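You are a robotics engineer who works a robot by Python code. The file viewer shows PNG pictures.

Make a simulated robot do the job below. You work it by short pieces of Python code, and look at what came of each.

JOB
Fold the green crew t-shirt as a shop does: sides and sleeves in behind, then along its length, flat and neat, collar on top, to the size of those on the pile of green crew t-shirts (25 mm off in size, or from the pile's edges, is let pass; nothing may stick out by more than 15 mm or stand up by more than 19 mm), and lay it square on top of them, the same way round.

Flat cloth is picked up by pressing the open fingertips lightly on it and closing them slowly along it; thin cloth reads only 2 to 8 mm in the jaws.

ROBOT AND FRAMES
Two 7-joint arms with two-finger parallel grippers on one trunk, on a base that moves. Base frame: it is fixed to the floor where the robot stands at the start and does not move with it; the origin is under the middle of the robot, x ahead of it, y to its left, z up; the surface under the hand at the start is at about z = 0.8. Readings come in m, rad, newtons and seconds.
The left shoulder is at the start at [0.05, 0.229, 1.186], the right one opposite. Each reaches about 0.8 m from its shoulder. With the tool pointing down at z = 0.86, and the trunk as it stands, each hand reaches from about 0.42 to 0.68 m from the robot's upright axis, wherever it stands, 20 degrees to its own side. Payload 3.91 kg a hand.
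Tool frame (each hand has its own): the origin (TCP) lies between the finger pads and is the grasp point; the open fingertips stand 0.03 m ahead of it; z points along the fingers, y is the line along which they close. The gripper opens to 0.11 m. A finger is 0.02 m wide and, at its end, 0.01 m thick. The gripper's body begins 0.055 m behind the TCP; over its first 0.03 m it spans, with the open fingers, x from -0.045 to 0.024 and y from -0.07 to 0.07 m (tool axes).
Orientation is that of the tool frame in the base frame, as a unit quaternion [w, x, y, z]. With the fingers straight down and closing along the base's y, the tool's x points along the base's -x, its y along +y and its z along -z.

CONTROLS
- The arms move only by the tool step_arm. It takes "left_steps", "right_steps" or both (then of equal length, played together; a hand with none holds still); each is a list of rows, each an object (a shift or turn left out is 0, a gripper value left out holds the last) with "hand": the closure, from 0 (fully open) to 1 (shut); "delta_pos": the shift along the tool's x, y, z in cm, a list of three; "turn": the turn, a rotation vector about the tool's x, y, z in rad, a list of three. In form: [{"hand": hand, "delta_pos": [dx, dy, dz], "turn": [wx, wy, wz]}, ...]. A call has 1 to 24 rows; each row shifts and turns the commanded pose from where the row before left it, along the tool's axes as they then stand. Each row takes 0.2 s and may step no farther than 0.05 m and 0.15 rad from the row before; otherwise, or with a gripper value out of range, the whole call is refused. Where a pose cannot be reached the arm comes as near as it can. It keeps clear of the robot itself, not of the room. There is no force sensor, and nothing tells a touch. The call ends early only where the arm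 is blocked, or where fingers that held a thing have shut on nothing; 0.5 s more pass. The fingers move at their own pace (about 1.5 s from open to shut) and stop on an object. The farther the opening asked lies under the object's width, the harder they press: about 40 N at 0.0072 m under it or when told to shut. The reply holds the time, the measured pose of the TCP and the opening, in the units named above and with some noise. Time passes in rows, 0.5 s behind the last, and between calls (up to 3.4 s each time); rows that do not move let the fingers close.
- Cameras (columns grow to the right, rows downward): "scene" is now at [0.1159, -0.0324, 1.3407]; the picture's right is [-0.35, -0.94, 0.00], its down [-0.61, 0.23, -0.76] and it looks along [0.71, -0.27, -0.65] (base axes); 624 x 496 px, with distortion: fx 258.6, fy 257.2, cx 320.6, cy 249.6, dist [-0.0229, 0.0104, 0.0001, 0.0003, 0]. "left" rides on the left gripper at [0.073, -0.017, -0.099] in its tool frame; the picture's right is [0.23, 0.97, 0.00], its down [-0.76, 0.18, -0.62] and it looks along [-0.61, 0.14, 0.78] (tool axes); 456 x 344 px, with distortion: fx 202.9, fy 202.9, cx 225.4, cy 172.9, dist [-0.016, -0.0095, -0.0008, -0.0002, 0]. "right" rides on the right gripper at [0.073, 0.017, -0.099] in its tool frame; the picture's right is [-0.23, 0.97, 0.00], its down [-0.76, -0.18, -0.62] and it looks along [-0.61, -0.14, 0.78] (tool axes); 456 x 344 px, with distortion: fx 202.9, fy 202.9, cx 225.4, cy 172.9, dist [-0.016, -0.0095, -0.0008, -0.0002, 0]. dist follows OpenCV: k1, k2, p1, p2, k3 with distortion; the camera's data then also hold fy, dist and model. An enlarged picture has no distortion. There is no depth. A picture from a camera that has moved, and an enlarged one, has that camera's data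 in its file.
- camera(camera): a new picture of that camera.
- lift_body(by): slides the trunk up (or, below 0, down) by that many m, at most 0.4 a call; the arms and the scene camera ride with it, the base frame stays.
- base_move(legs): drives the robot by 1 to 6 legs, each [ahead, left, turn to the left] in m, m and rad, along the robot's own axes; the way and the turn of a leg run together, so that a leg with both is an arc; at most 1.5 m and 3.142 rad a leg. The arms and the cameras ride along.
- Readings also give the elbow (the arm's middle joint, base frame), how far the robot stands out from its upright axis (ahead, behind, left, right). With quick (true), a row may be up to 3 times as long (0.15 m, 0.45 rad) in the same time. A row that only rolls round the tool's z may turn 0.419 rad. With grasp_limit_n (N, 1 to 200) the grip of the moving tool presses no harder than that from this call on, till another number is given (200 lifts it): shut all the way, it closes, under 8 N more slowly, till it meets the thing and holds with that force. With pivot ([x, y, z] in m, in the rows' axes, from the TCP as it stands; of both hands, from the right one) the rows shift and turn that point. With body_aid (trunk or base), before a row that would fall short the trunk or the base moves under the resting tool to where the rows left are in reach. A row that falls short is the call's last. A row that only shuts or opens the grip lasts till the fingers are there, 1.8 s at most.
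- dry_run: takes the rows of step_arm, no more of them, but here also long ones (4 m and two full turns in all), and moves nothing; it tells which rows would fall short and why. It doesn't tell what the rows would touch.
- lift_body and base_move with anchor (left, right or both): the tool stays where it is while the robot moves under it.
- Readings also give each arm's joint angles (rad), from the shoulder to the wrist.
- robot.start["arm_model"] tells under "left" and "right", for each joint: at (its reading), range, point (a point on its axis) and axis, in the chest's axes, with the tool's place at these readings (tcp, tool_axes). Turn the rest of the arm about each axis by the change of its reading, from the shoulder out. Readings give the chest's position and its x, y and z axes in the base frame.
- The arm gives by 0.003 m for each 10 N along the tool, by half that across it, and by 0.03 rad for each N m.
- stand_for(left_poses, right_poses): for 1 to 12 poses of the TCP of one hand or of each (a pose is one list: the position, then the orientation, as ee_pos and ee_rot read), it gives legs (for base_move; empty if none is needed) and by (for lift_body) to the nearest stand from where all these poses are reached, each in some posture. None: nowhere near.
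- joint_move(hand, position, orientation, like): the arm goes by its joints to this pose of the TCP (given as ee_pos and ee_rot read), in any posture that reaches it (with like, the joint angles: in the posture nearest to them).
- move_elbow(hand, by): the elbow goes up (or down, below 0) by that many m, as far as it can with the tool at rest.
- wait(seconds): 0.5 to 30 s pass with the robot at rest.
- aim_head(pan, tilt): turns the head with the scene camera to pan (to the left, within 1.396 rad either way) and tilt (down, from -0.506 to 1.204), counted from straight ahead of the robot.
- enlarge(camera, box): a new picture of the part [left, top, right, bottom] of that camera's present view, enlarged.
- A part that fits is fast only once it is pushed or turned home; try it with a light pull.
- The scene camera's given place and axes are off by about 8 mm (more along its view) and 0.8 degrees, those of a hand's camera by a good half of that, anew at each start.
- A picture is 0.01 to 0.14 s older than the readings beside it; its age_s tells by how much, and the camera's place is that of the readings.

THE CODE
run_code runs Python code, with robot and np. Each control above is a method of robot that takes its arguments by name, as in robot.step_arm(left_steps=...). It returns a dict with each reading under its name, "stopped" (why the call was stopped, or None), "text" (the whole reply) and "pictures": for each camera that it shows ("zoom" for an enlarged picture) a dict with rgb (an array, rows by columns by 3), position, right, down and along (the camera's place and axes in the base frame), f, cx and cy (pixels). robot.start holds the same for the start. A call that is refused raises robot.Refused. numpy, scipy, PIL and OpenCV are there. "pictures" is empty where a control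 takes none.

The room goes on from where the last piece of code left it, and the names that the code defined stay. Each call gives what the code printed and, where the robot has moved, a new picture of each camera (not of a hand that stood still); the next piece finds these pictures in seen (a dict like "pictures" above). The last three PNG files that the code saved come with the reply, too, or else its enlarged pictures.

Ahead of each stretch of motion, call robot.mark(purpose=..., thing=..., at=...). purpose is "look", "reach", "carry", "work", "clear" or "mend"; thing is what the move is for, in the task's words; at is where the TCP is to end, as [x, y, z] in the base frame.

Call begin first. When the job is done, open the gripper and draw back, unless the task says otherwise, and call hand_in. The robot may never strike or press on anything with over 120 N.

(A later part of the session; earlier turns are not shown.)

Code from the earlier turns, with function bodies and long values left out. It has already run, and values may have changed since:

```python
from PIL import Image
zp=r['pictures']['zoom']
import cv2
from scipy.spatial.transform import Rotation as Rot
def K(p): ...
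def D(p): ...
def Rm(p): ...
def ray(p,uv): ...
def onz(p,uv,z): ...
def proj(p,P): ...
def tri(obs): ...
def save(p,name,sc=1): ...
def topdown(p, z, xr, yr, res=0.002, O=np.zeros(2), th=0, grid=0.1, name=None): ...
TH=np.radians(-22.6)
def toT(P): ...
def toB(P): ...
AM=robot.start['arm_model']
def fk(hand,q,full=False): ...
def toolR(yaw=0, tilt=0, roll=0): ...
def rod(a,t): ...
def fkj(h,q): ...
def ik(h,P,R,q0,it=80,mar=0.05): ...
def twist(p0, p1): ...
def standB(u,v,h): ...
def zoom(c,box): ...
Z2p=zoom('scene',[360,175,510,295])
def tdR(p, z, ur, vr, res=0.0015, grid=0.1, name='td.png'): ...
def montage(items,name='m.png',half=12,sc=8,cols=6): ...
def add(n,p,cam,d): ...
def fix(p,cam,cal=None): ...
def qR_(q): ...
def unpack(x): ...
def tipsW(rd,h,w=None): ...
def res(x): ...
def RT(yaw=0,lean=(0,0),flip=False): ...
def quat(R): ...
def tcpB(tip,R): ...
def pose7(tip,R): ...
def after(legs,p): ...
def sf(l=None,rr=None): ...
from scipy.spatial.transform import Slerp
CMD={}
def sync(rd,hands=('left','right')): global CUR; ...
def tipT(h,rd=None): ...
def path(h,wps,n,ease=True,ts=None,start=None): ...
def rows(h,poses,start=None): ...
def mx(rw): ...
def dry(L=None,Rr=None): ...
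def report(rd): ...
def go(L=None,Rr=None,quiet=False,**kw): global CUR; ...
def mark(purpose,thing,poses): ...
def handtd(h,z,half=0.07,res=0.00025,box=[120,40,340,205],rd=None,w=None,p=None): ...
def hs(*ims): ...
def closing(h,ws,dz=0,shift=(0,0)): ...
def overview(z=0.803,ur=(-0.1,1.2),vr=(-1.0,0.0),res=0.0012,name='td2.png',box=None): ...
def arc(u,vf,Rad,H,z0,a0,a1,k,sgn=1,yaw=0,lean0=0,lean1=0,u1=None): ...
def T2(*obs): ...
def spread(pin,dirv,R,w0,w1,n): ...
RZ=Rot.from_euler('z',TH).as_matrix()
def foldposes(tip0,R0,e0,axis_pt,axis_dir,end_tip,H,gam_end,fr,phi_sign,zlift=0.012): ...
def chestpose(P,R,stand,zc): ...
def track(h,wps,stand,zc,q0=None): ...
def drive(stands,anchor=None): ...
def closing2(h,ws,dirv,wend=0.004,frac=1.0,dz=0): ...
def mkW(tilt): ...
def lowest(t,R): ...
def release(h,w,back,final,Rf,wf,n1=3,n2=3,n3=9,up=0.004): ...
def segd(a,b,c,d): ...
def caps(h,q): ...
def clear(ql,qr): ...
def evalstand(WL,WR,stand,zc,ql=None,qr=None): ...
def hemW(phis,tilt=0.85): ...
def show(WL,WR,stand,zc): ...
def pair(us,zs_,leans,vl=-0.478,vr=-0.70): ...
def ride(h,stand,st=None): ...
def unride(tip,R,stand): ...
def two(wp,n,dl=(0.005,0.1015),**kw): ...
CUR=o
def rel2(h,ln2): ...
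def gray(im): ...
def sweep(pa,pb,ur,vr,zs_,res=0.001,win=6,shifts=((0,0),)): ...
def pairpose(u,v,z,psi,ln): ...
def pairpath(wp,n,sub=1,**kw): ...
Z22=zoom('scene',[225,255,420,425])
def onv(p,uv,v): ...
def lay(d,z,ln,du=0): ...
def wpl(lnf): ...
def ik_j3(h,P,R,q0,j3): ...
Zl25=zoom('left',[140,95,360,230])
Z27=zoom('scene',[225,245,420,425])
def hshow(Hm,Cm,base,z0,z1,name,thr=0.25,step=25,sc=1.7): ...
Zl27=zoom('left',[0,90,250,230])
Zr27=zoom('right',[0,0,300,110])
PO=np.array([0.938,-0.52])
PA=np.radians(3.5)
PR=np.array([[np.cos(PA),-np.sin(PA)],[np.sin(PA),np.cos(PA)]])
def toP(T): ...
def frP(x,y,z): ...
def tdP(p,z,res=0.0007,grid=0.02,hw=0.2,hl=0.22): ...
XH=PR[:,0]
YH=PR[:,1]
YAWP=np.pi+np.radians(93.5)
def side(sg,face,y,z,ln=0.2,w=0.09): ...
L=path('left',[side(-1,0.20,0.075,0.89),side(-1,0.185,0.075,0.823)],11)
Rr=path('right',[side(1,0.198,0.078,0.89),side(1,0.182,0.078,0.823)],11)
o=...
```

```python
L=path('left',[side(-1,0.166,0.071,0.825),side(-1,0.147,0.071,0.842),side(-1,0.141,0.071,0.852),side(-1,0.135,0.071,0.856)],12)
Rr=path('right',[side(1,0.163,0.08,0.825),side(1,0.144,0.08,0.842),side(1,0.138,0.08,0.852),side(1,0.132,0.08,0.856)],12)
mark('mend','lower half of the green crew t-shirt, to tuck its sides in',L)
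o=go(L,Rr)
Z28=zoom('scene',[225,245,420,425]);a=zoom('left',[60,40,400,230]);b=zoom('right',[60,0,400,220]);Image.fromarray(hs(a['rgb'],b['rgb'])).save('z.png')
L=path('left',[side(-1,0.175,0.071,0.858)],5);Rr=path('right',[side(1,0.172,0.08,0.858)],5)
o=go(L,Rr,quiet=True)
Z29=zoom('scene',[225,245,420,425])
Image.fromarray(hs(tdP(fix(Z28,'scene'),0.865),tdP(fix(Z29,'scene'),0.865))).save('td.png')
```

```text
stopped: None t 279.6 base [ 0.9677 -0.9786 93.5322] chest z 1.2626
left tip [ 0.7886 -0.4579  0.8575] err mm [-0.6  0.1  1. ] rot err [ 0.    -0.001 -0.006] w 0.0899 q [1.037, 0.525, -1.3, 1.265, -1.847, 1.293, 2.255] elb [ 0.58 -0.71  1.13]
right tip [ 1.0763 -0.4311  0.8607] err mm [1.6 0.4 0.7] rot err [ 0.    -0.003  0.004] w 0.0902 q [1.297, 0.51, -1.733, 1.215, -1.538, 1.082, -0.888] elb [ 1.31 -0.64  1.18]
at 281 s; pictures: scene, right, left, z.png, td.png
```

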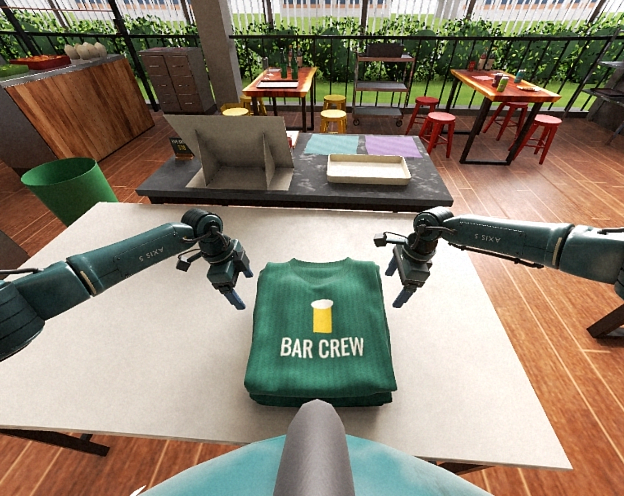

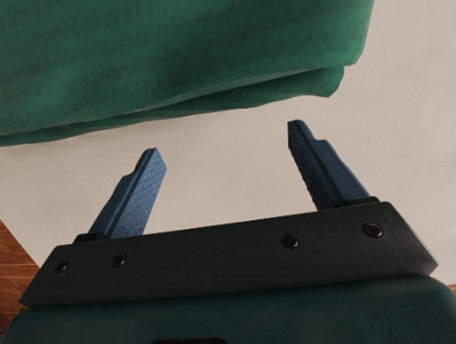

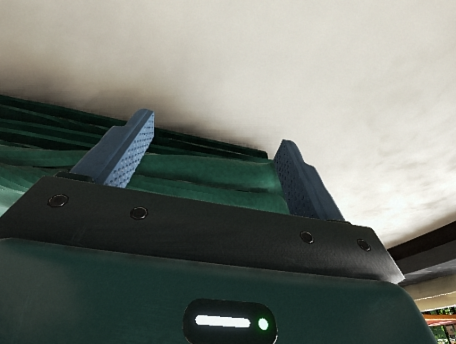

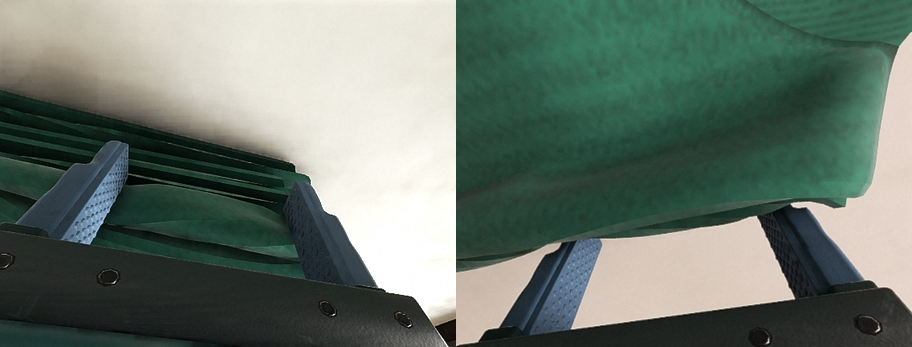

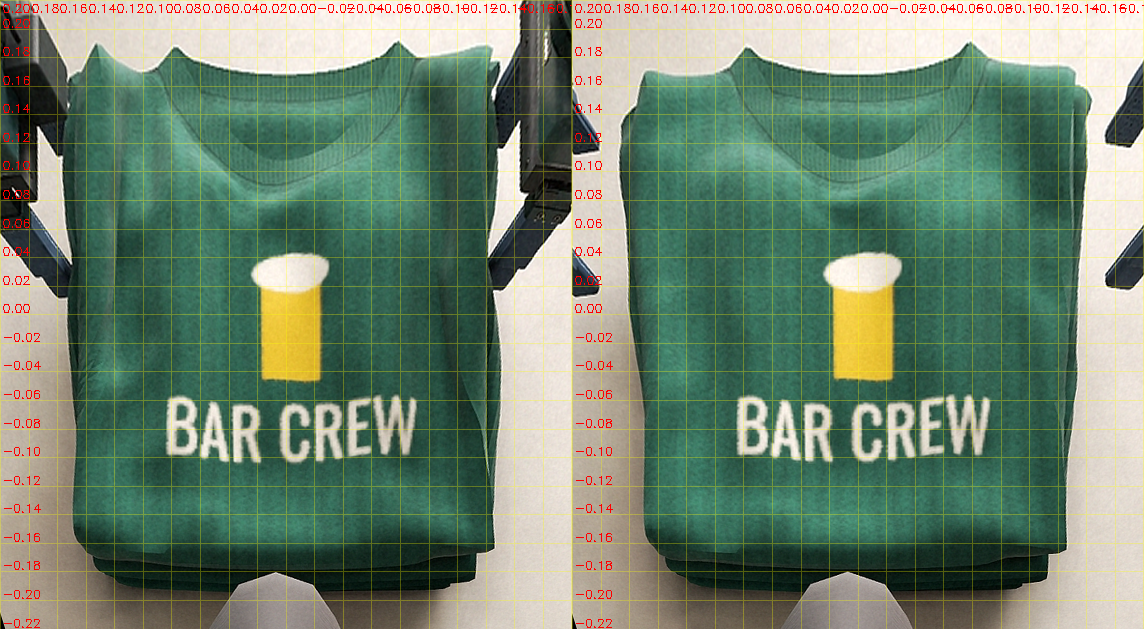

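```python
Zl29=zoom('left',[60,110,320,225]);Zr29=zoom('right',[90,20,400,150])
def onx(p,uv,x):
    d=ray(p,uv)@RZ;d[:,:2]=d[:,:2]@PR;o_=toP(toT(p['position']));t=(x-o_[0])/d[:,0];return o_+d*t[:,None]
def sideview(p,x,yr=(-0.06,0.19),zr=(0.80,0.91),res=0.00025):
    ys=np.arange(yr[0],yr[1],res);zs_=np.arange(zr[1],zr[0],-res);Y,Z=np.meshgrid(ys,zs_)
    T=np.stack([np.full_like(Y,x),Y],-1).reshape(-1,2)@PR.T+PO;Pw=toB(np.c_[T,Z.ravel()])
    cc=(Pw-p['position'])@Rm(p);mu=(cc[:,0]/cc[:,2]*p['f']+p['cx']).reshape(Y.shape);mv=(cc[:,1]/cc[:,2]*p['f']+p['cy']).reshape(Y.shape)
    im=cv2.remap(p['rgb'],mu.astype('f4'),mv.astype('f4'),cv2.INTER_CUBIC);im=(255*(im/255.)**0.6).astype('u1').copy()
    for z in np.arange(np.ceil(zr[0]*100),zr[1]*100)/100:
        i=int((zr[1]-z)/res);cv2.line(im,(0,i),(25,i),(255,255,0),1);cv2.line(im,(im.shape[1]-25,i),(im.shape[1],i),(255,255,0),1);cv2.putText(im,'%.2f'%z,(28,i+4),0,0.4,(255,0,0),1)
    for y in np.arange(np.ceil(yr[0]*50),yr[1]*50)/50:
        j=int((y-yr[0])/res);cv2.line(im,(j,0),(j,12),(255,255,0),1);cv2.putText(im,'%.2f'%y,(j-14,26),0,0.4,(255,0,0),1)
    return im
Image.fromarray(np.vstack([sideview(fix(Zl29,'left'),-0.15),sideview(fix(Zl27,'left'),-0.15)])).save('z.png')
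print(toP(toT(fix(Zl29,'left')['position'])),toP(toT(fix(Zl27,'left')['position'])),toP(toT(fix(Zr29,'right')['position'])))
Image.fromarray(tdP(fix(Zr29,'right'),0.86,res=0.0005,grid=0.01)[40:560,560:]).save('z2.png')
```

```text
[-0.2795  0.0604  0.9738] [-0.3074  0.0142  1.0905] [0.1352 0.1004 1.0009]
at 281 s; pictures: z.png, z2.png
```

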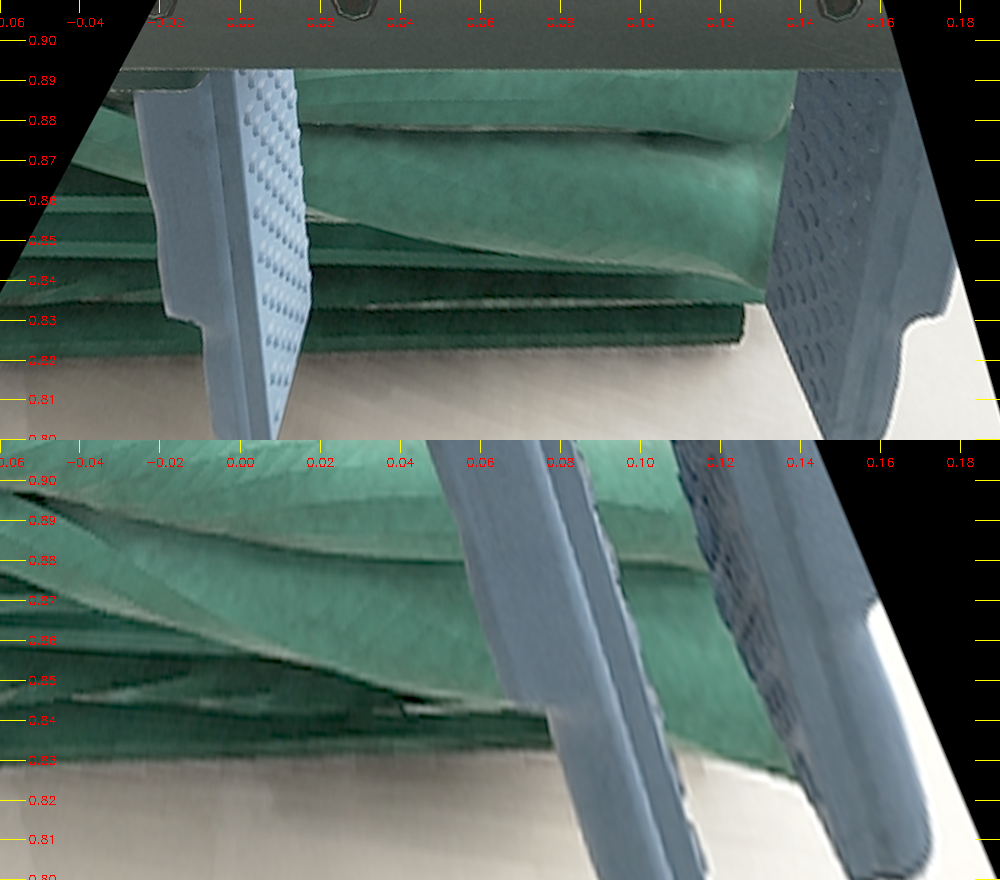

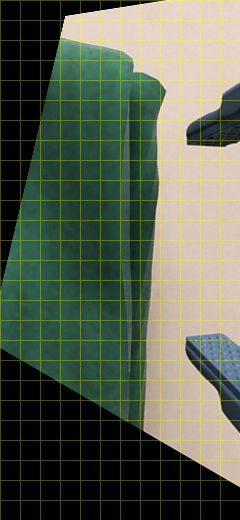

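```python
p=robot.camera(camera='scene')['pictures']['scene']
pl=robot.camera(camera='left')['pictures']['left']
pr=robot.camera(camera='right')['pictures']['right']
from PIL import Image
Image.fromarray(pl['rgb']).resize((912,688),Image.LANCZOS).save('l.png')
Image.fromarray(pr['rgb']).resize((912,688),Image.LANCZOS).save('r.png')
z=robot.enlarge(camera='scene',box=[225,245,420,425])['pictures']['zoom']
Image.fromarray(z['rgb']).save('z.png')
```

```text
at 281 s; pictures: l.png, r.png, z.png
```

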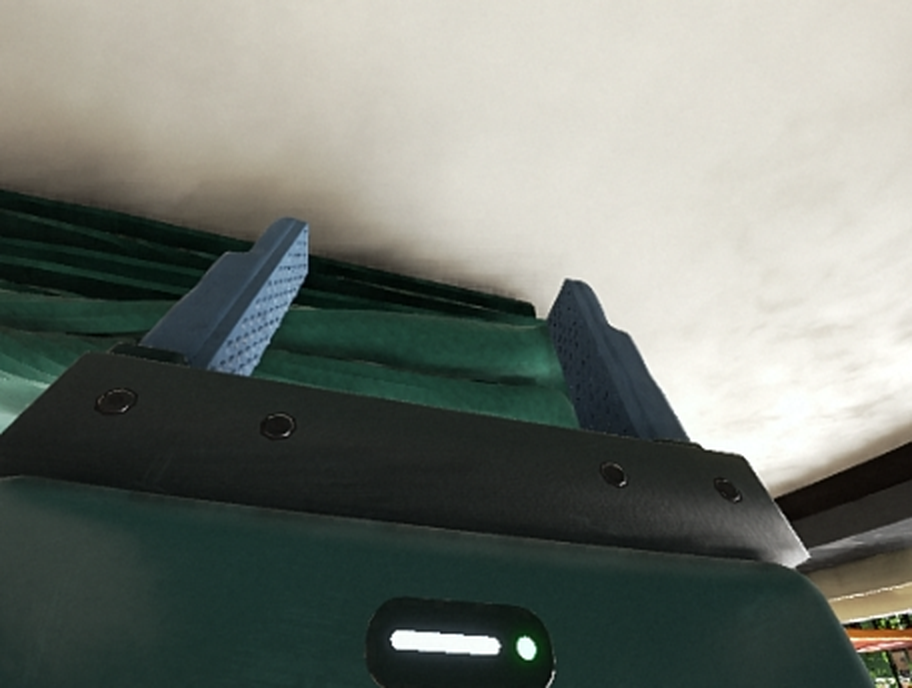

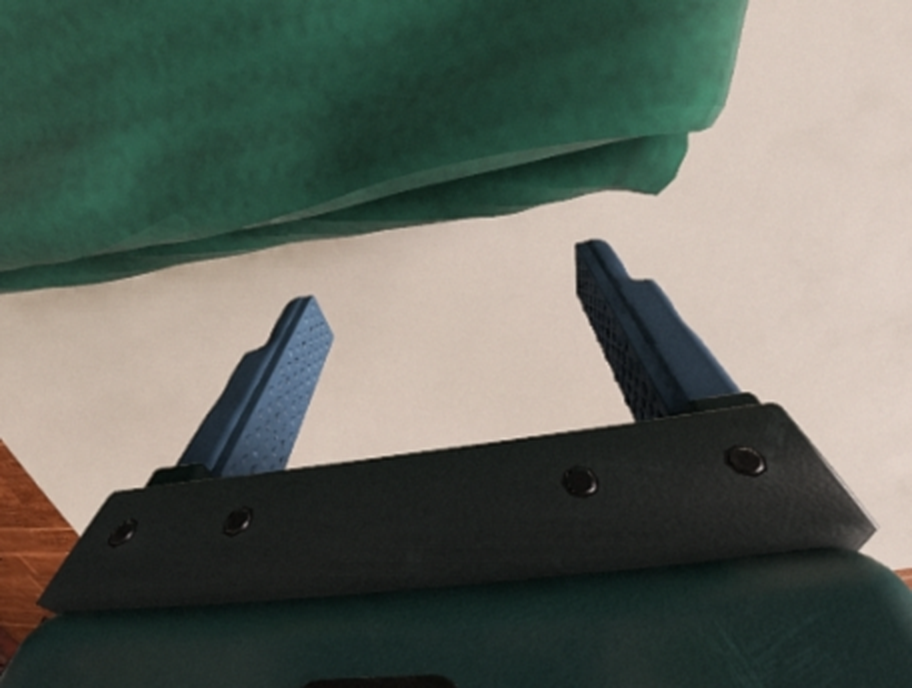

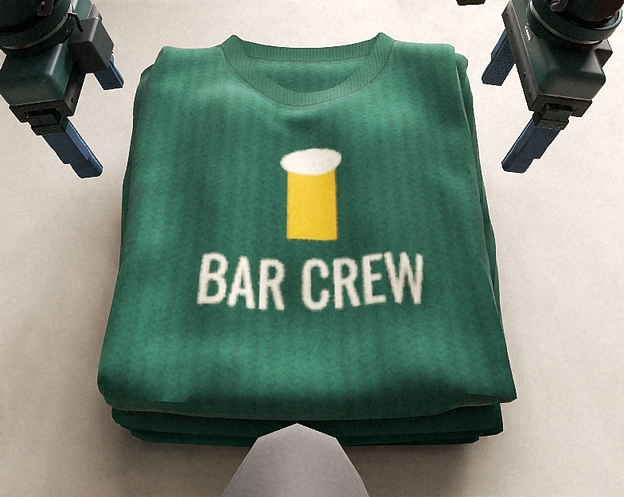

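```python
print(CUR.keys())
for h in ('left','right'):
    print(h,[ (np.round(j['range'],2)) for j in robot.start['arm_model'][h]['joints']] if 'joints' in robot.start['arm_model'][h] else robot.start['arm_model'][h].keys())
report(CUR)
```

```text
dict_keys(['stopped', 'text', 'time', 'left_ee_pos', 'left_ee_rot', 'left_width', 'left_joint angles', 'left_elbow', 'right_ee_pos', 'right_ee_rot', 'right_width', 'right_joint angles', 'right_elbow', "left joints allow a turn about the tool's z of", "right joints allow a turn about the tool's z of", 'trunk travel left (down, up)', 'robot x, y, heading', 'stands out', 'chest position', 'chest axes', 'head pan, tilt', 'pictures'])
left dict_keys(['at', 'range', 'point', 'axis', 'slides', 'tcp', 'tool_axes'])
right dict_keys(['at', 'range', 'point', 'axis', 'slides', 'tcp', 'tool_axes'])
stopped: None t 281.1 base [ 0.9677 -0.9786 93.5322] chest z 1.2634
left tip [ 0.7499 -0.4598  0.8589] err mm [0.7 0.6 0.4] rot err [ 0.002 -0.004  0.002] w 0.0899 q [1.028, 0.602, -1.283, 1.271, -1.813, 1.293, 2.171] elb [ 0.56 -0.72  1.13]
right tip [ 1.1151 -0.429   0.8623] err mm [0.5 0.  0.3] rot err [-0.001  0.003  0.002] w 0.0902 q [1.306, 0.592, -1.745, 1.229, -1.501, 1.073, -0.97] elb [ 1.33 -0.65  1.19]
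at 281 s; pictures: none, as the robot has not moved
```

```python
AMr={h:np.array(AM[h]['range']) for h in AM};print(AMr['left'].round(2).tolist());print(AMr['right'].round(2).tolist())
RTB=Rot.from_euler('z',TH).as_matrix()
X3=RTB@np.r_[XH,0];Y3=RTB@np.r_[YH,0];Z3=np.array([0,0,1.])
def RW(sg,slope,yaw,cam):
    """fingers point inward (sg -1 left), sloping down; yaw>0 points forward; cam=+1 camera far side, -1 near side"""
    hd=-sg*X3*np.cos(yaw)+Y3*np.sin(yaw)
    z=hd*np.cos(slope)-Z3*np.sin(slope)
    x=np.cross(Z3,hd);x=x*np.sign(x@Y3)*cam
    return np.c_[x,np.cross(z,x),z]
def low(R,p,w):
    """mid-tip position such that the lower finger's outer tip edge is at p (table frame)"""
    y=RTB.T@R[:,1];y=y*np.sign(y[2])
    return np.array(p)+y*(w/2+0.01)
stand=(0.9677,-0.9786,93.53)
for h,sg in (('left',-1),('right',1)):
    for cam in (1,-1):
        for yaw in (0,0.25,0.5):
            R=RW(sg,0.42,yaw,cam)
            w=0.07
            P=path(h,[(low(R,frP(sg*0.19,0.11,0.88),w),R,w)],16)
            wps=[(toT(a+b[:,2]*0.03),b,c) for a,b,c in P]+[(low(R,frP(sg*x,0.11,0.86),w),R,w) for x in (0.16,0.13,0.10,0.08)]
            e,Q,el=track(h,wps,stand,1.2634)
            ang=np.linalg.norm(Rot.from_matrix(CMD[h][1].T@R).as_rotvec())
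            print(h,cam,yaw,'ang %.2f'%ang,'maxerr %.4f'%e.max(),'end %.4f'%e[-5:].max(),Q[-5].round(2),Q[-1].round(2),round(el,2))
```

```text
[[-1.15, 2.97], [-0.4, 2.57], [-2.57, 2.57], [0.03, 2.51], [-2.86, 2.86], [-2.01, 2.01], [-3.0, 3.0]]
[[-1.15, 2.97], [-0.4, 2.57], [-2.57, 2.57], [0.03, 2.51], [-2.86, 2.86], [-2.01, 2.01], [-3.0, 3.0]]
left 1 0 ang 1.78 maxerr 0.0002 end 0.0002 [ 0.92  0.47 -0.83  0.59 -1.06  1.47 -0.25] [ 0.87  0.32 -0.87  0.69 -1.1   1.27 -0.16] 1.08
left 1 0.25 ang 1.61 maxerr 0.0001 end 0.0000 [ 0.73  0.63 -0.78  0.99 -1.03  1.12 -0.01] [ 0.72  0.46 -0.87  1.05 -1.13  0.92  0.09] 1.06
left 1 0.5 ang 1.46 maxerr 0.0001 end 0.0000 [ 0.6   0.73 -0.78  1.27 -1.07  0.76  0.2 ] [ 0.65  0.56 -0.95  1.29 -1.24  0.56  0.37] 1.06
left -1 0 ang 1.78 maxerr 0.0002 end 0.0002 [ 0.92  0.46 -0.83  0.58 -1.05  1.47  2.89] [ 0.92  0.35 -1.04  0.68 -0.94  1.22  2.95] 1.09
left -1 0.25 ang 1.96 maxerr 0.0002 end 0.0001 [ 0.96  0.73 -1.32  0.99 -0.55  0.97  2.95] [ 1.02  0.57 -1.51  1.05 -0.45  0.71  2.95] 1.09
left -1 0.5 ang 2.16 maxerr 0.0003 end 0.0000 [ 1.    0.86 -1.49  1.27 -0.34  0.56  2.95] [ 1.02  0.66 -1.6   1.29 -0.3   0.32  2.95] 1.09
right 1 0 ang 1.78 maxerr 0.0001 end 0.0001 [ 1.04  0.53 -1.32  0.6  -0.62  1.37 -0.33] [ 1.01  0.39 -1.34  0.69 -0.64  1.14 -0.26] 1.11
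right 1 0.25 ang 1.96 maxerr 0.0001 end 0.0000 [ 0.96  0.73 -1.31  1.   -0.56  0.96 -0.18] [ 0.95  0.56 -1.37  1.05 -0.61  0.74 -0.11] 1.11
right 1 0.5 ang 2.16 maxerr 0.0000 end 0.0000 [ 0.89  0.85 -1.31  1.27 -0.55  0.58 -0.06] [ 0.93  0.65 -1.43  1.29 -0.62  0.35  0.03] 1.11
right -1 0 ang 1.78 maxerr 0.0795 end 0.0795 [ 0.58  0.37 -0.16  1.02 -1.65  1.59 -2.95] [ 0.6   0.21 -0.26  1.01 -1.75  1.43 -2.95] 1.04
right -1 0.25 ang 1.61 maxerr 0.0324 end 0.0324 [ 0.52  0.35 -0.09  1.11 -1.69  1.42 -2.95] [ 0.57  0.29 -0.43  1.09 -1.57  1.13 -2.95] 1.02
right -1 0.5 ang 1.46 maxerr 0.0003 end 0.0002 [ 0.62  0.74 -0.83  1.27 -1.04  0.74 -2.95] [ 0.67  0.57 -0.98  1.29 -1.22  0.54 -2.77] 1.06
at 281 s; pictures: none, as the robot has not moved
```

```python
def fingerpts(P):
    out=[]
    for p,R,w in P:
        L=np.array([[x,s*(w/2+d),z] for x in(-0.01,0.01) for s in(-1,1) for d in (0,0.01) for z in (0.03,0,-0.03)]+[[x,y,z] for x in(-0.045,0.024) for y in (-0.07,0.07) for z in(-0.055,-0.085)])
        out.append(toP(toT(p+L@R.T)))
    return np.array(out)
W=0.09
RWs={-1:RW(-1,0.42,0.12,1),1:RW(1,0.42,0.12,1)}
PP={}
for h,sg,zz in (('left',-1,0.872),('right',1,0.869)):
    R=RWs[sg];Rm_=Slerp([0,1],Rot.from_matrix([CMD[h][1],R]))(0.45).as_matrix()
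    PP[h]=path(h,[(frP(sg*0.225,0.09,0.89),Rm_,W),(low(R,frP(sg*0.19,0.11,zz),W),R,W)],17,ts=[0.45,1])
    F=fingerpts(PP[h]);m=F[...,2]<0.9
    print(h,'min |x| low',np.abs(F[...,0][m]).min(),'min z',F[...,2].min())
dry(PP['left'],PP['right'])
```

```text
left min |x| low 0.17865933437998857 min z 0.8568663121157891
right min |x| low 0.175610018863497 min z 0.8590507332602249
{'left_steps': (np.float64(0.89), np.float64(0.128)), 'right_steps': (np.float64(0.94), np.float64(0.141))}
every row is in reach
at 281 s; pictures: scene
```

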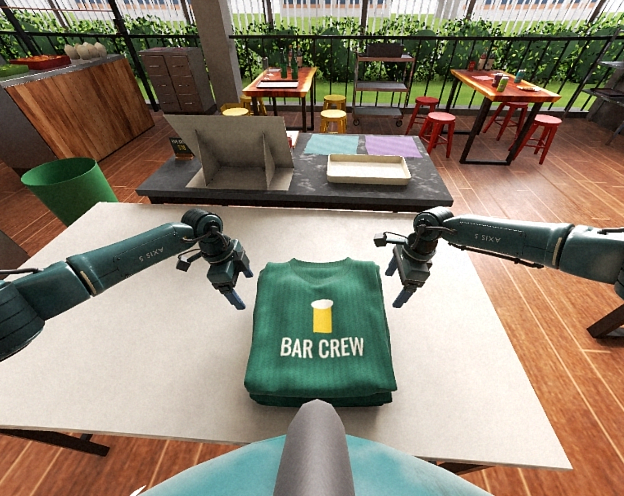

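```python
mark('mend','green crew t-shirt',PP['left'])
o=go(PP['left'],PP['right'])
zl=zoom('left',[100,20,360,216]);zr=zoom('right',[100,20,360,216]);zs1=zoom('scene',[215,240,430,411])
Image.fromarray(zl['rgb']).resize((912,688),Image.LANCZOS).save('l.png')
Image.fromarray(zr['rgb']).resize((912,688),Image.LANCZOS).save('r.png')
Image.fromarray(zs1['rgb']).save('z.png')
```

```text
stopped: None t 284.9 base [ 0.9677 -0.9786 93.5322] chest z 1.2634
left tip [ 0.7634 -0.4175  0.923 ] err mm [-0.3  0.3  0.8] rot err [-0.002  0.005 -0.004] w 0.0899 q [0.801, 0.562, -0.789, 0.855, -1.045, 1.278, -0.096] elb [ 0.57 -0.75  1.09]
right tip [ 1.099  -0.397   0.9198] err mm [0.4 0.3 0.6] rot err [ 0.002 -0.001 -0.001] w 0.0902 q [0.993, 0.635, -1.309, 0.819, -0.59, 1.164, -0.253] elb [ 1.34 -0.68  1.12]
at 285 s; pictures: scene, right, left, l.png, r.png, z.png
```

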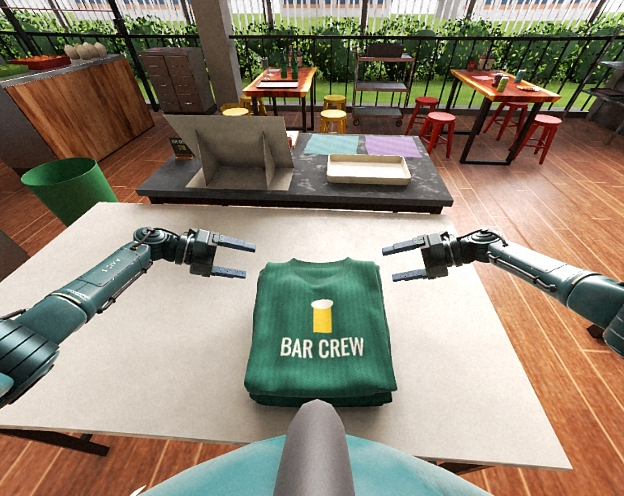

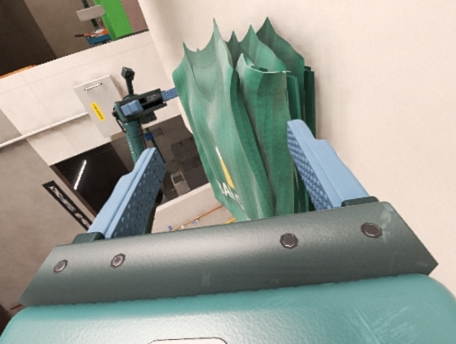

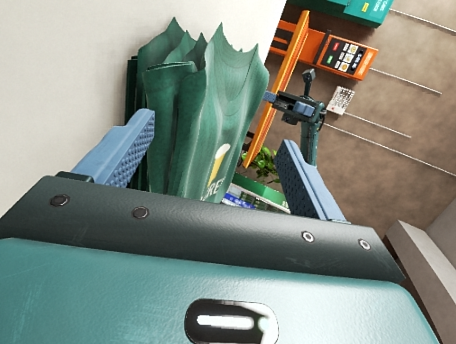

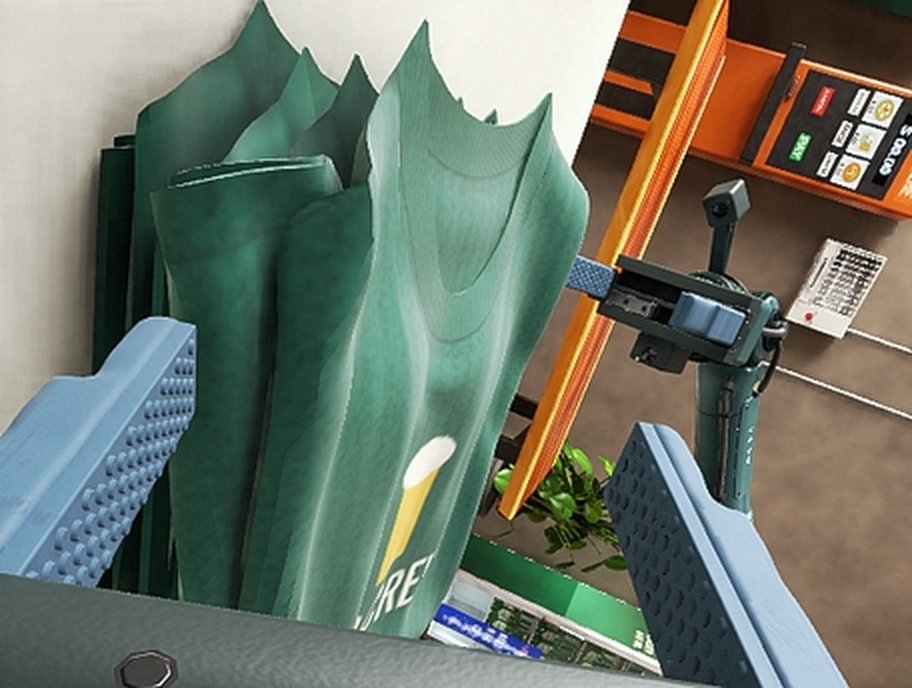

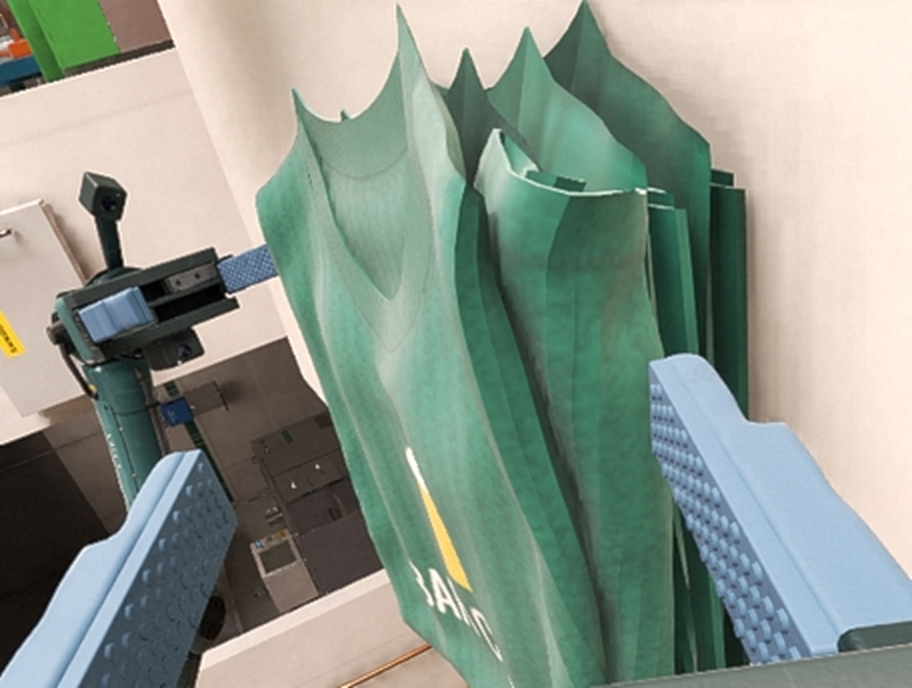

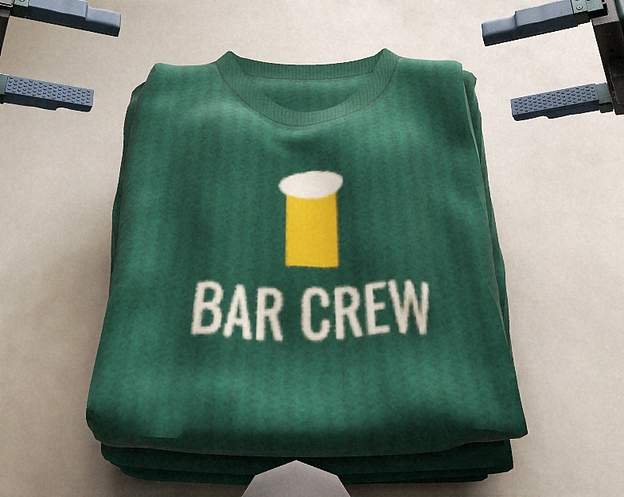

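```python
zl2=zoom('left',[130,30,240,113]);zr2=zoom('right',[210,30,320,113])
def brite(a,g=0.65): return (255*(a/255.)**g).astype('u1')
Image.fromarray(brite(zl2['rgb'])).resize((1140,860),Image.LANCZOS).save('l.png')
Image.fromarray(brite(zr2['rgb'])).resize((1140,860),Image.LANCZOS).save('r.png')
print(zl2['rgb'].shape, toP(toT(fix(zl2,'left')['position'])), toP(toT(fix(zr2,'right')['position'])))
```

```text
(347, 456, 3) [-0.3017  0.167   0.9654] [0.2997 0.172  0.9528]
at 285 s; pictures: l.png, r.png
```

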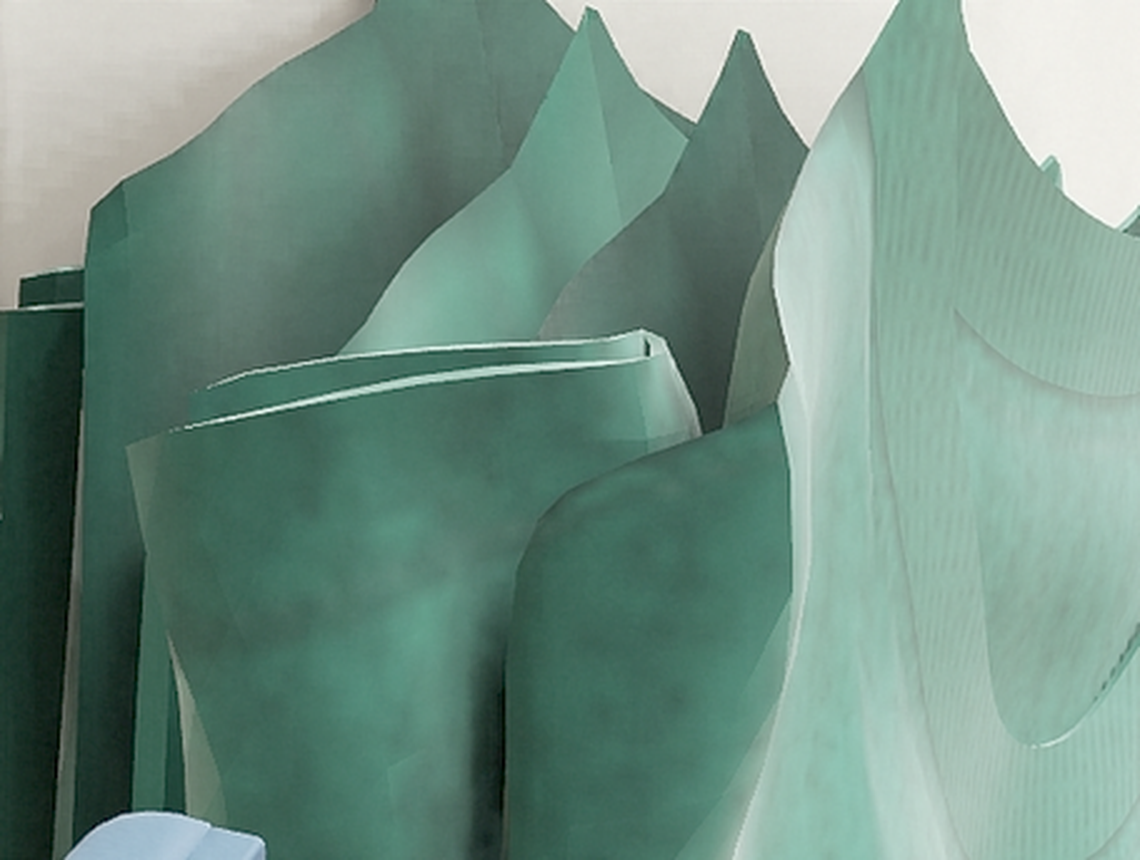

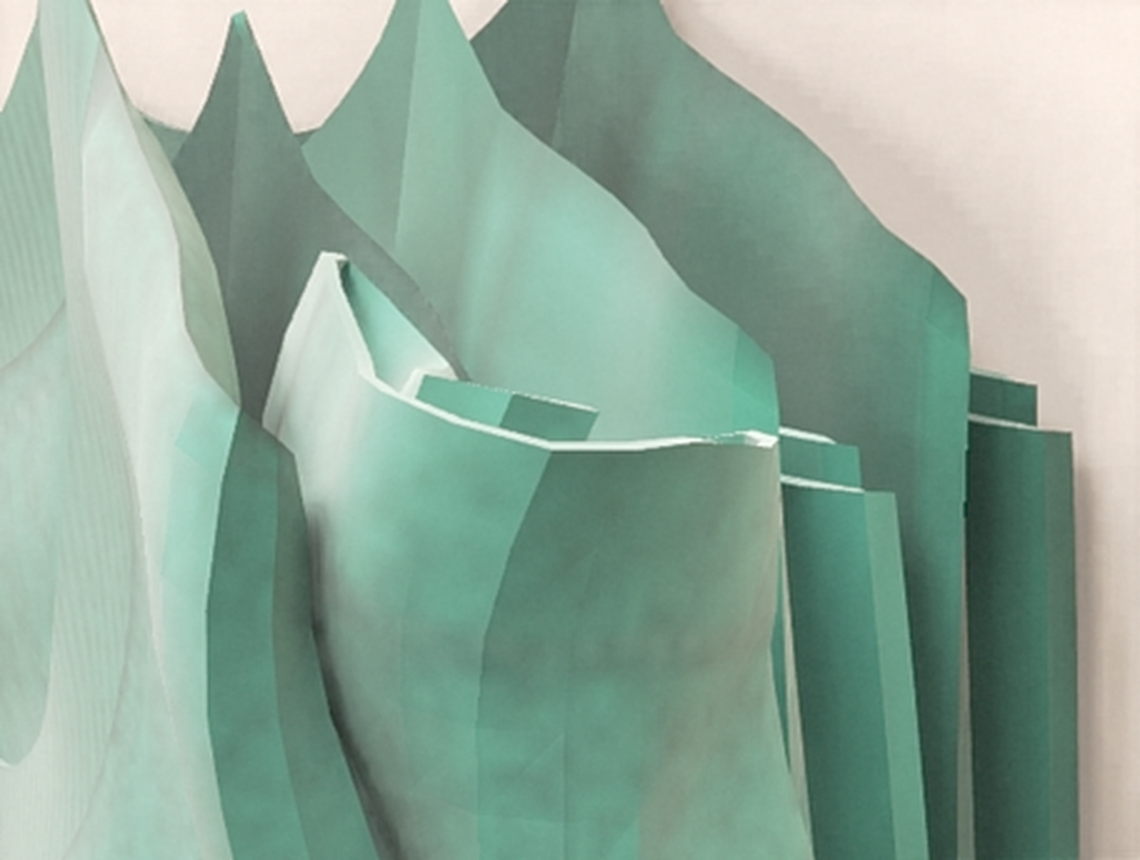

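```python
fl=fix(zl2,'left');fr=fix(zr2,'right')
def sc(uv,k=2.5): return np.array(uv,float)/k
for nm,p,pts in (('L',fl,{'corner':(128,447),'mid':(400,380),'seam':(648,335),'groove':(495,700),'topc':(520,550),'topsh':(780,400),'pile1':(20,278),'pilesh':(90,212),'pile2':(0,312)}),('R',fr,{'corner':(775,440),'k1':(552,450),'k2':(365,375),'seam':(335,255),'groove':(315,640),'topc':(295,455),'topsh':(238,408),'pile2':(895,493),'pile2sh':(772,362),'pile1':(1072,433)})):
    for k,uv in pts.items():
        print(nm,k,[tuple(toP(toT(onz(p,[sc(uv)],z)))[0][:2].round(3).tolist()) for z in (0.805,0.825,0.845,0.855,0.865,0.875)])
```

```text
L corner [(-0.115, 0.123), (-0.138, 0.128), (-0.161, 0.134), (-0.173, 0.136), (-0.185, 0.139), (-0.196, 0.142)]
L mid [(-0.071, 0.131), (-0.099, 0.136), (-0.128, 0.14), (-0.143, 0.142), (-0.157, 0.145), (-0.171, 0.147)]
L seam [(-0.016, 0.14), (-0.051, 0.143), (-0.087, 0.146), (-0.105, 0.148), (-0.123, 0.15), (-0.14, 0.151)]
L groove [(-0.039, 0.091), (-0.072, 0.101), (-0.105, 0.11), (-0.121, 0.115), (-0.138, 0.12), (-0.154, 0.124)]
L topc [(-0.039, 0.111), (-0.072, 0.118), (-0.105, 0.125), (-0.121, 0.129), (-0.137, 0.132), (-0.154, 0.136)]
L topsh [(0.028, 0.133), (-0.013, 0.137), (-0.054, 0.142), (-0.074, 0.144), (-0.095, 0.146), (-0.116, 0.148)]
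L pile1 [(-0.13, 0.137), (-0.151, 0.141), (-0.173, 0.144), (-0.183, 0.146), (-0.194, 0.148), (-0.205, 0.15)]
L pilesh [(-0.122, 0.143), (-0.144, 0.146), (-0.166, 0.149), (-0.178, 0.151), (-0.189, 0.152), (-0.2, 0.154)]
L pile2 [(-0.132, 0.134), (-0.153, 0.138), (-0.174, 0.142), (-0.185, 0.144), (-0.196, 0.146), (-0.206, 0.148)]
R corner [(0.09, 0.134), (0.119, 0.139), (0.147, 0.144), (0.161, 0.147), (0.175, 0.149), (0.189, 0.152)]
R k1 [(0.044, 0.133), (0.078, 0.139), (0.113, 0.144), (0.13, 0.146), (0.148, 0.149), (0.165, 0.152)]
R k2 [(-0.005, 0.144), (0.037, 0.148), (0.078, 0.152), (0.098, 0.154), (0.119, 0.155), (0.139, 0.157)]
R seam [(-0.007, 0.16), (0.035, 0.161), (0.076, 0.163), (0.097, 0.164), (0.118, 0.165), (0.138, 0.166)]
R groove [(-0.042, 0.105), (0.004, 0.114), (0.05, 0.123), (0.073, 0.127), (0.096, 0.132), (0.12, 0.137)]
R topc [(-0.035, 0.134), (0.011, 0.139), (0.056, 0.144), (0.078, 0.147), (0.101, 0.149), (0.124, 0.152)]
R topsh [(-0.053, 0.141), (-0.005, 0.145), (0.042, 0.15), (0.066, 0.152), (0.09, 0.154), (0.114, 0.156)]
R pile2 [(0.109, 0.128), (0.135, 0.134), (0.161, 0.14), (0.174, 0.143), (0.186, 0.146), (0.199, 0.149)]
R pile2sh [(0.091, 0.141), (0.119, 0.146), (0.147, 0.15), (0.162, 0.152), (0.176, 0.154), (0.19, 0.156)]
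R pile1 [(0.134, 0.133), (0.156, 0.139), (0.179, 0.144), (0.19, 0.146), (0.201, 0.149), (0.212, 0.152)]
at 285 s; pictures: none, as the robot has not moved
```

```python
def wp(sg,x,y,z,w=W,R=None):
    R=RWs[sg] if R is None else R
    return (low(R,frP(sg*x,y,z),w),R,w)
L=path('left',[wp(-1,0.166,0.104,0.868),wp(-1,0.155,0.10,0.856)],5)
Rr=path('right',[wp(1,0.163,0.108,0.868),wp(1,0.152,0.105,0.858)],5)
mark('mend','green crew t-shirt',L)
o=go(L,Rr)
def look3():
    global zl,zr,zs1
    zl=zoom('left',[110,10,290,146]);zr=zoom('right',[165,10,345,146]);zs1=zoom('scene',[215,240,430,411])
    Image.fromarray(brite(zl['rgb'],0.75)).resize((912,688),Image.LANCZOS).save('l.png')
    Image.fromarray(brite(zr['rgb'],0.75)).resize((912,688),Image.LANCZOS).save('r.png')
    Image.fromarray(zs1['rgb']).resize((936,745),Image.LANCZOS).save('z.png')
look3()
```

```text
stopped: None t 286.3 base [ 0.9677 -0.9786 93.5322] chest z 1.2634
left tip [ 0.7991 -0.4256  0.906 ] err mm [-0.1  0.  -0.2] rot err [-0.003  0.004 -0.003] w 0.0899 q [0.749, 0.534, -0.806, 0.93, -1.063, 1.189, -0.073] elb [ 0.58 -0.75  1.07]
right tip [ 1.0613 -0.4045  0.9085] err mm [0.3 0.1 0.3] rot err [ 0.001 -0.003  0.001] w 0.0902 q [0.967, 0.606, -1.316, 0.89, -0.607, 1.065, -0.223] elb [ 1.34 -0.68  1.12]
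at 286 s; pictures: scene, right, left, l.png, r.png, z.png
```

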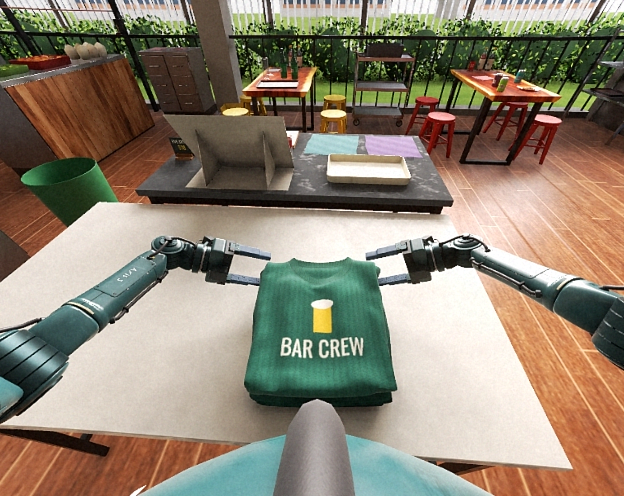

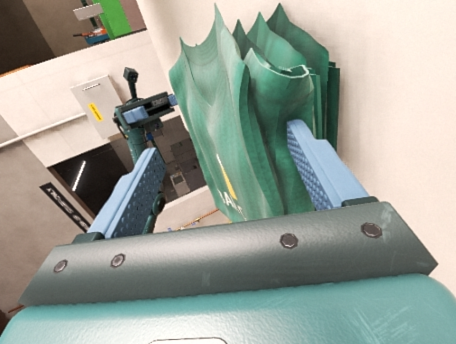

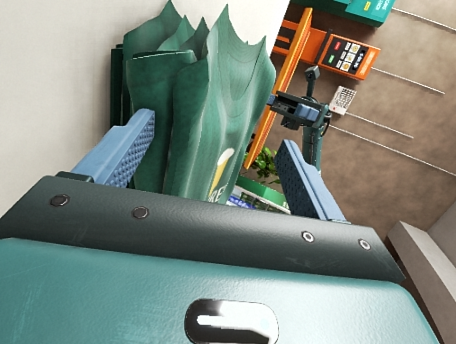

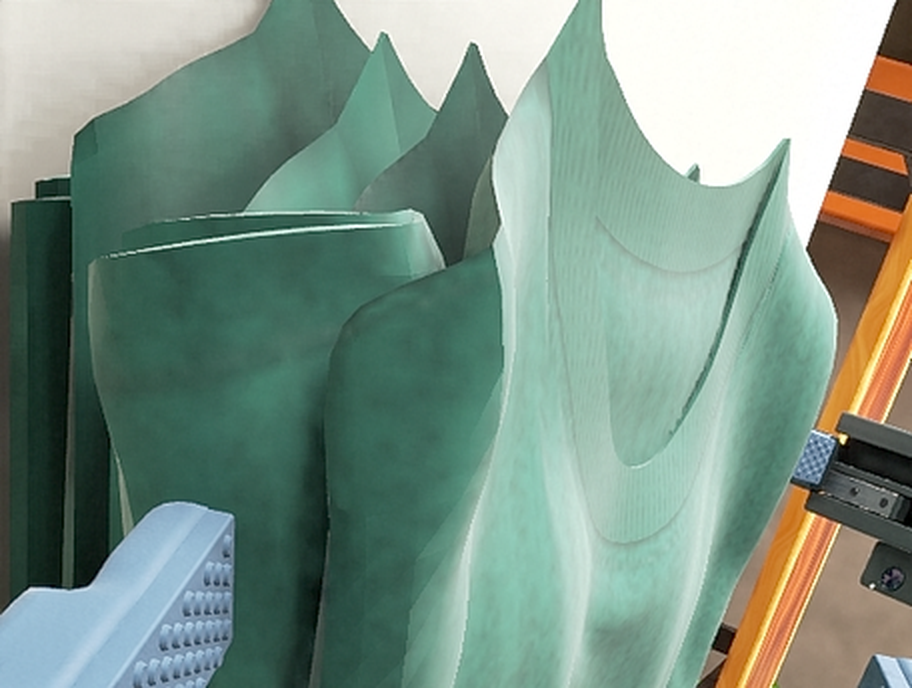

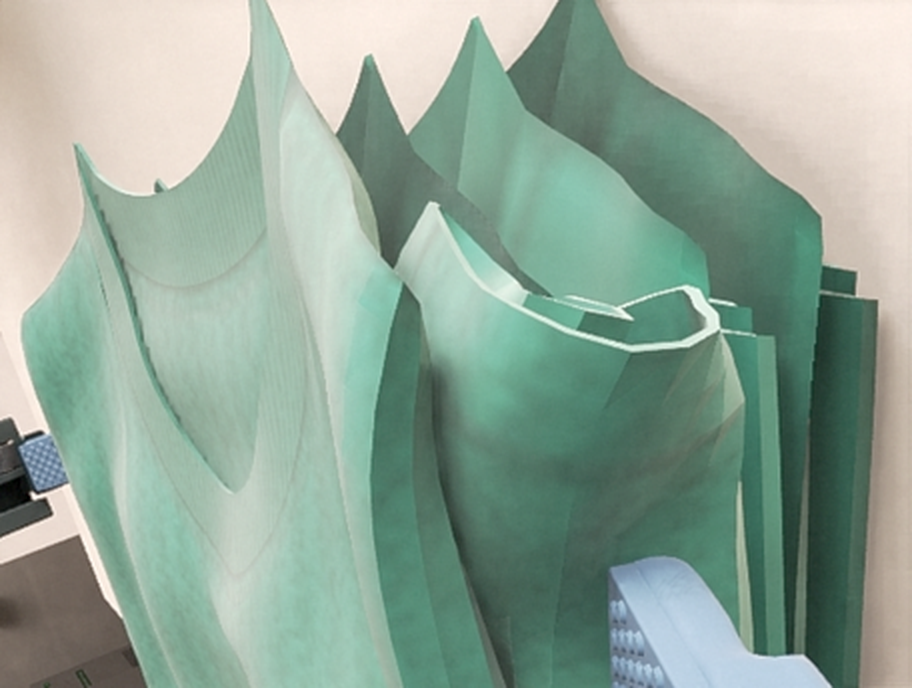

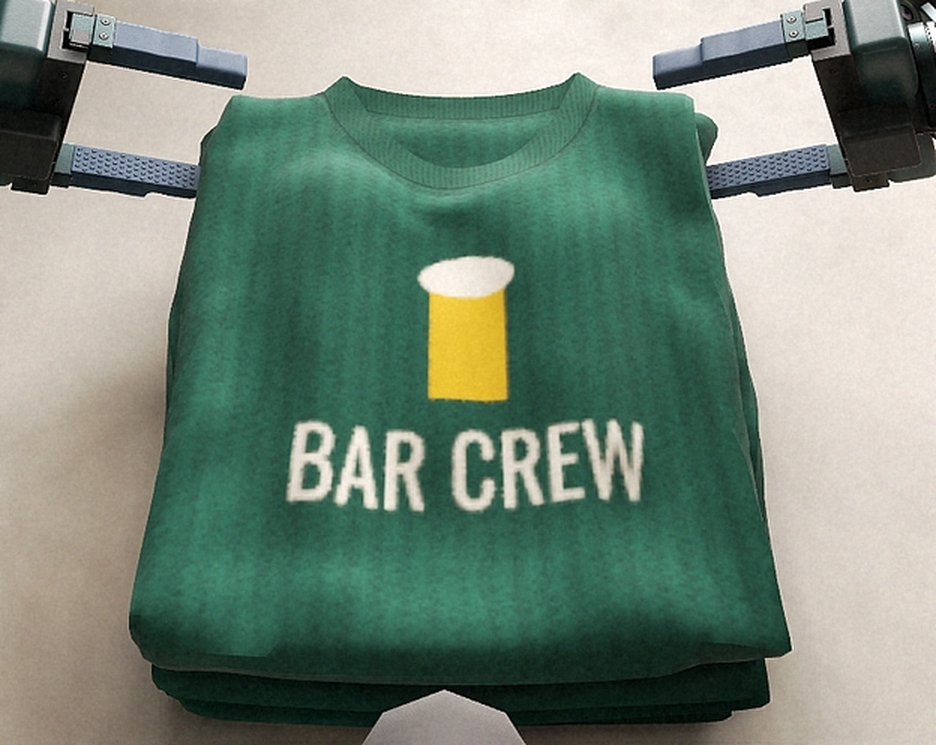

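```python
L=path('left',[wp(-1,0.13,0.10,0.855)],5)
Rr=path('right',[wp(1,0.127,0.105,0.858)],5)
mark('mend','green crew t-shirt',L)
o=go(L,Rr)
look3()
```

```text
stopped: None t 287.8 base [ 0.9676 -0.9787 93.5322] chest z 1.2637
left tip [ 0.8152 -0.4241  0.9052] err mm [-9.  0. -0.] rot err [ 0.029  0.004 -0.001] w 0.0902 q [0.759, 0.522, -0.836, 0.965, -1.101, 1.147, -0.023] elb [ 0.58 -0.75  1.07]
right tip [ 1.0461 -0.4048  0.9087] err mm [10.1  1.3  0.5] rot err [-0.032  0.003 -0.001] w 0.091 q [0.984, 0.597, -1.34, 0.934, -0.642, 1.007, -0.173] elb [ 1.33 -0.68  1.12]
at 288 s; pictures: scene, right, left, l.png, r.png, z.png
```

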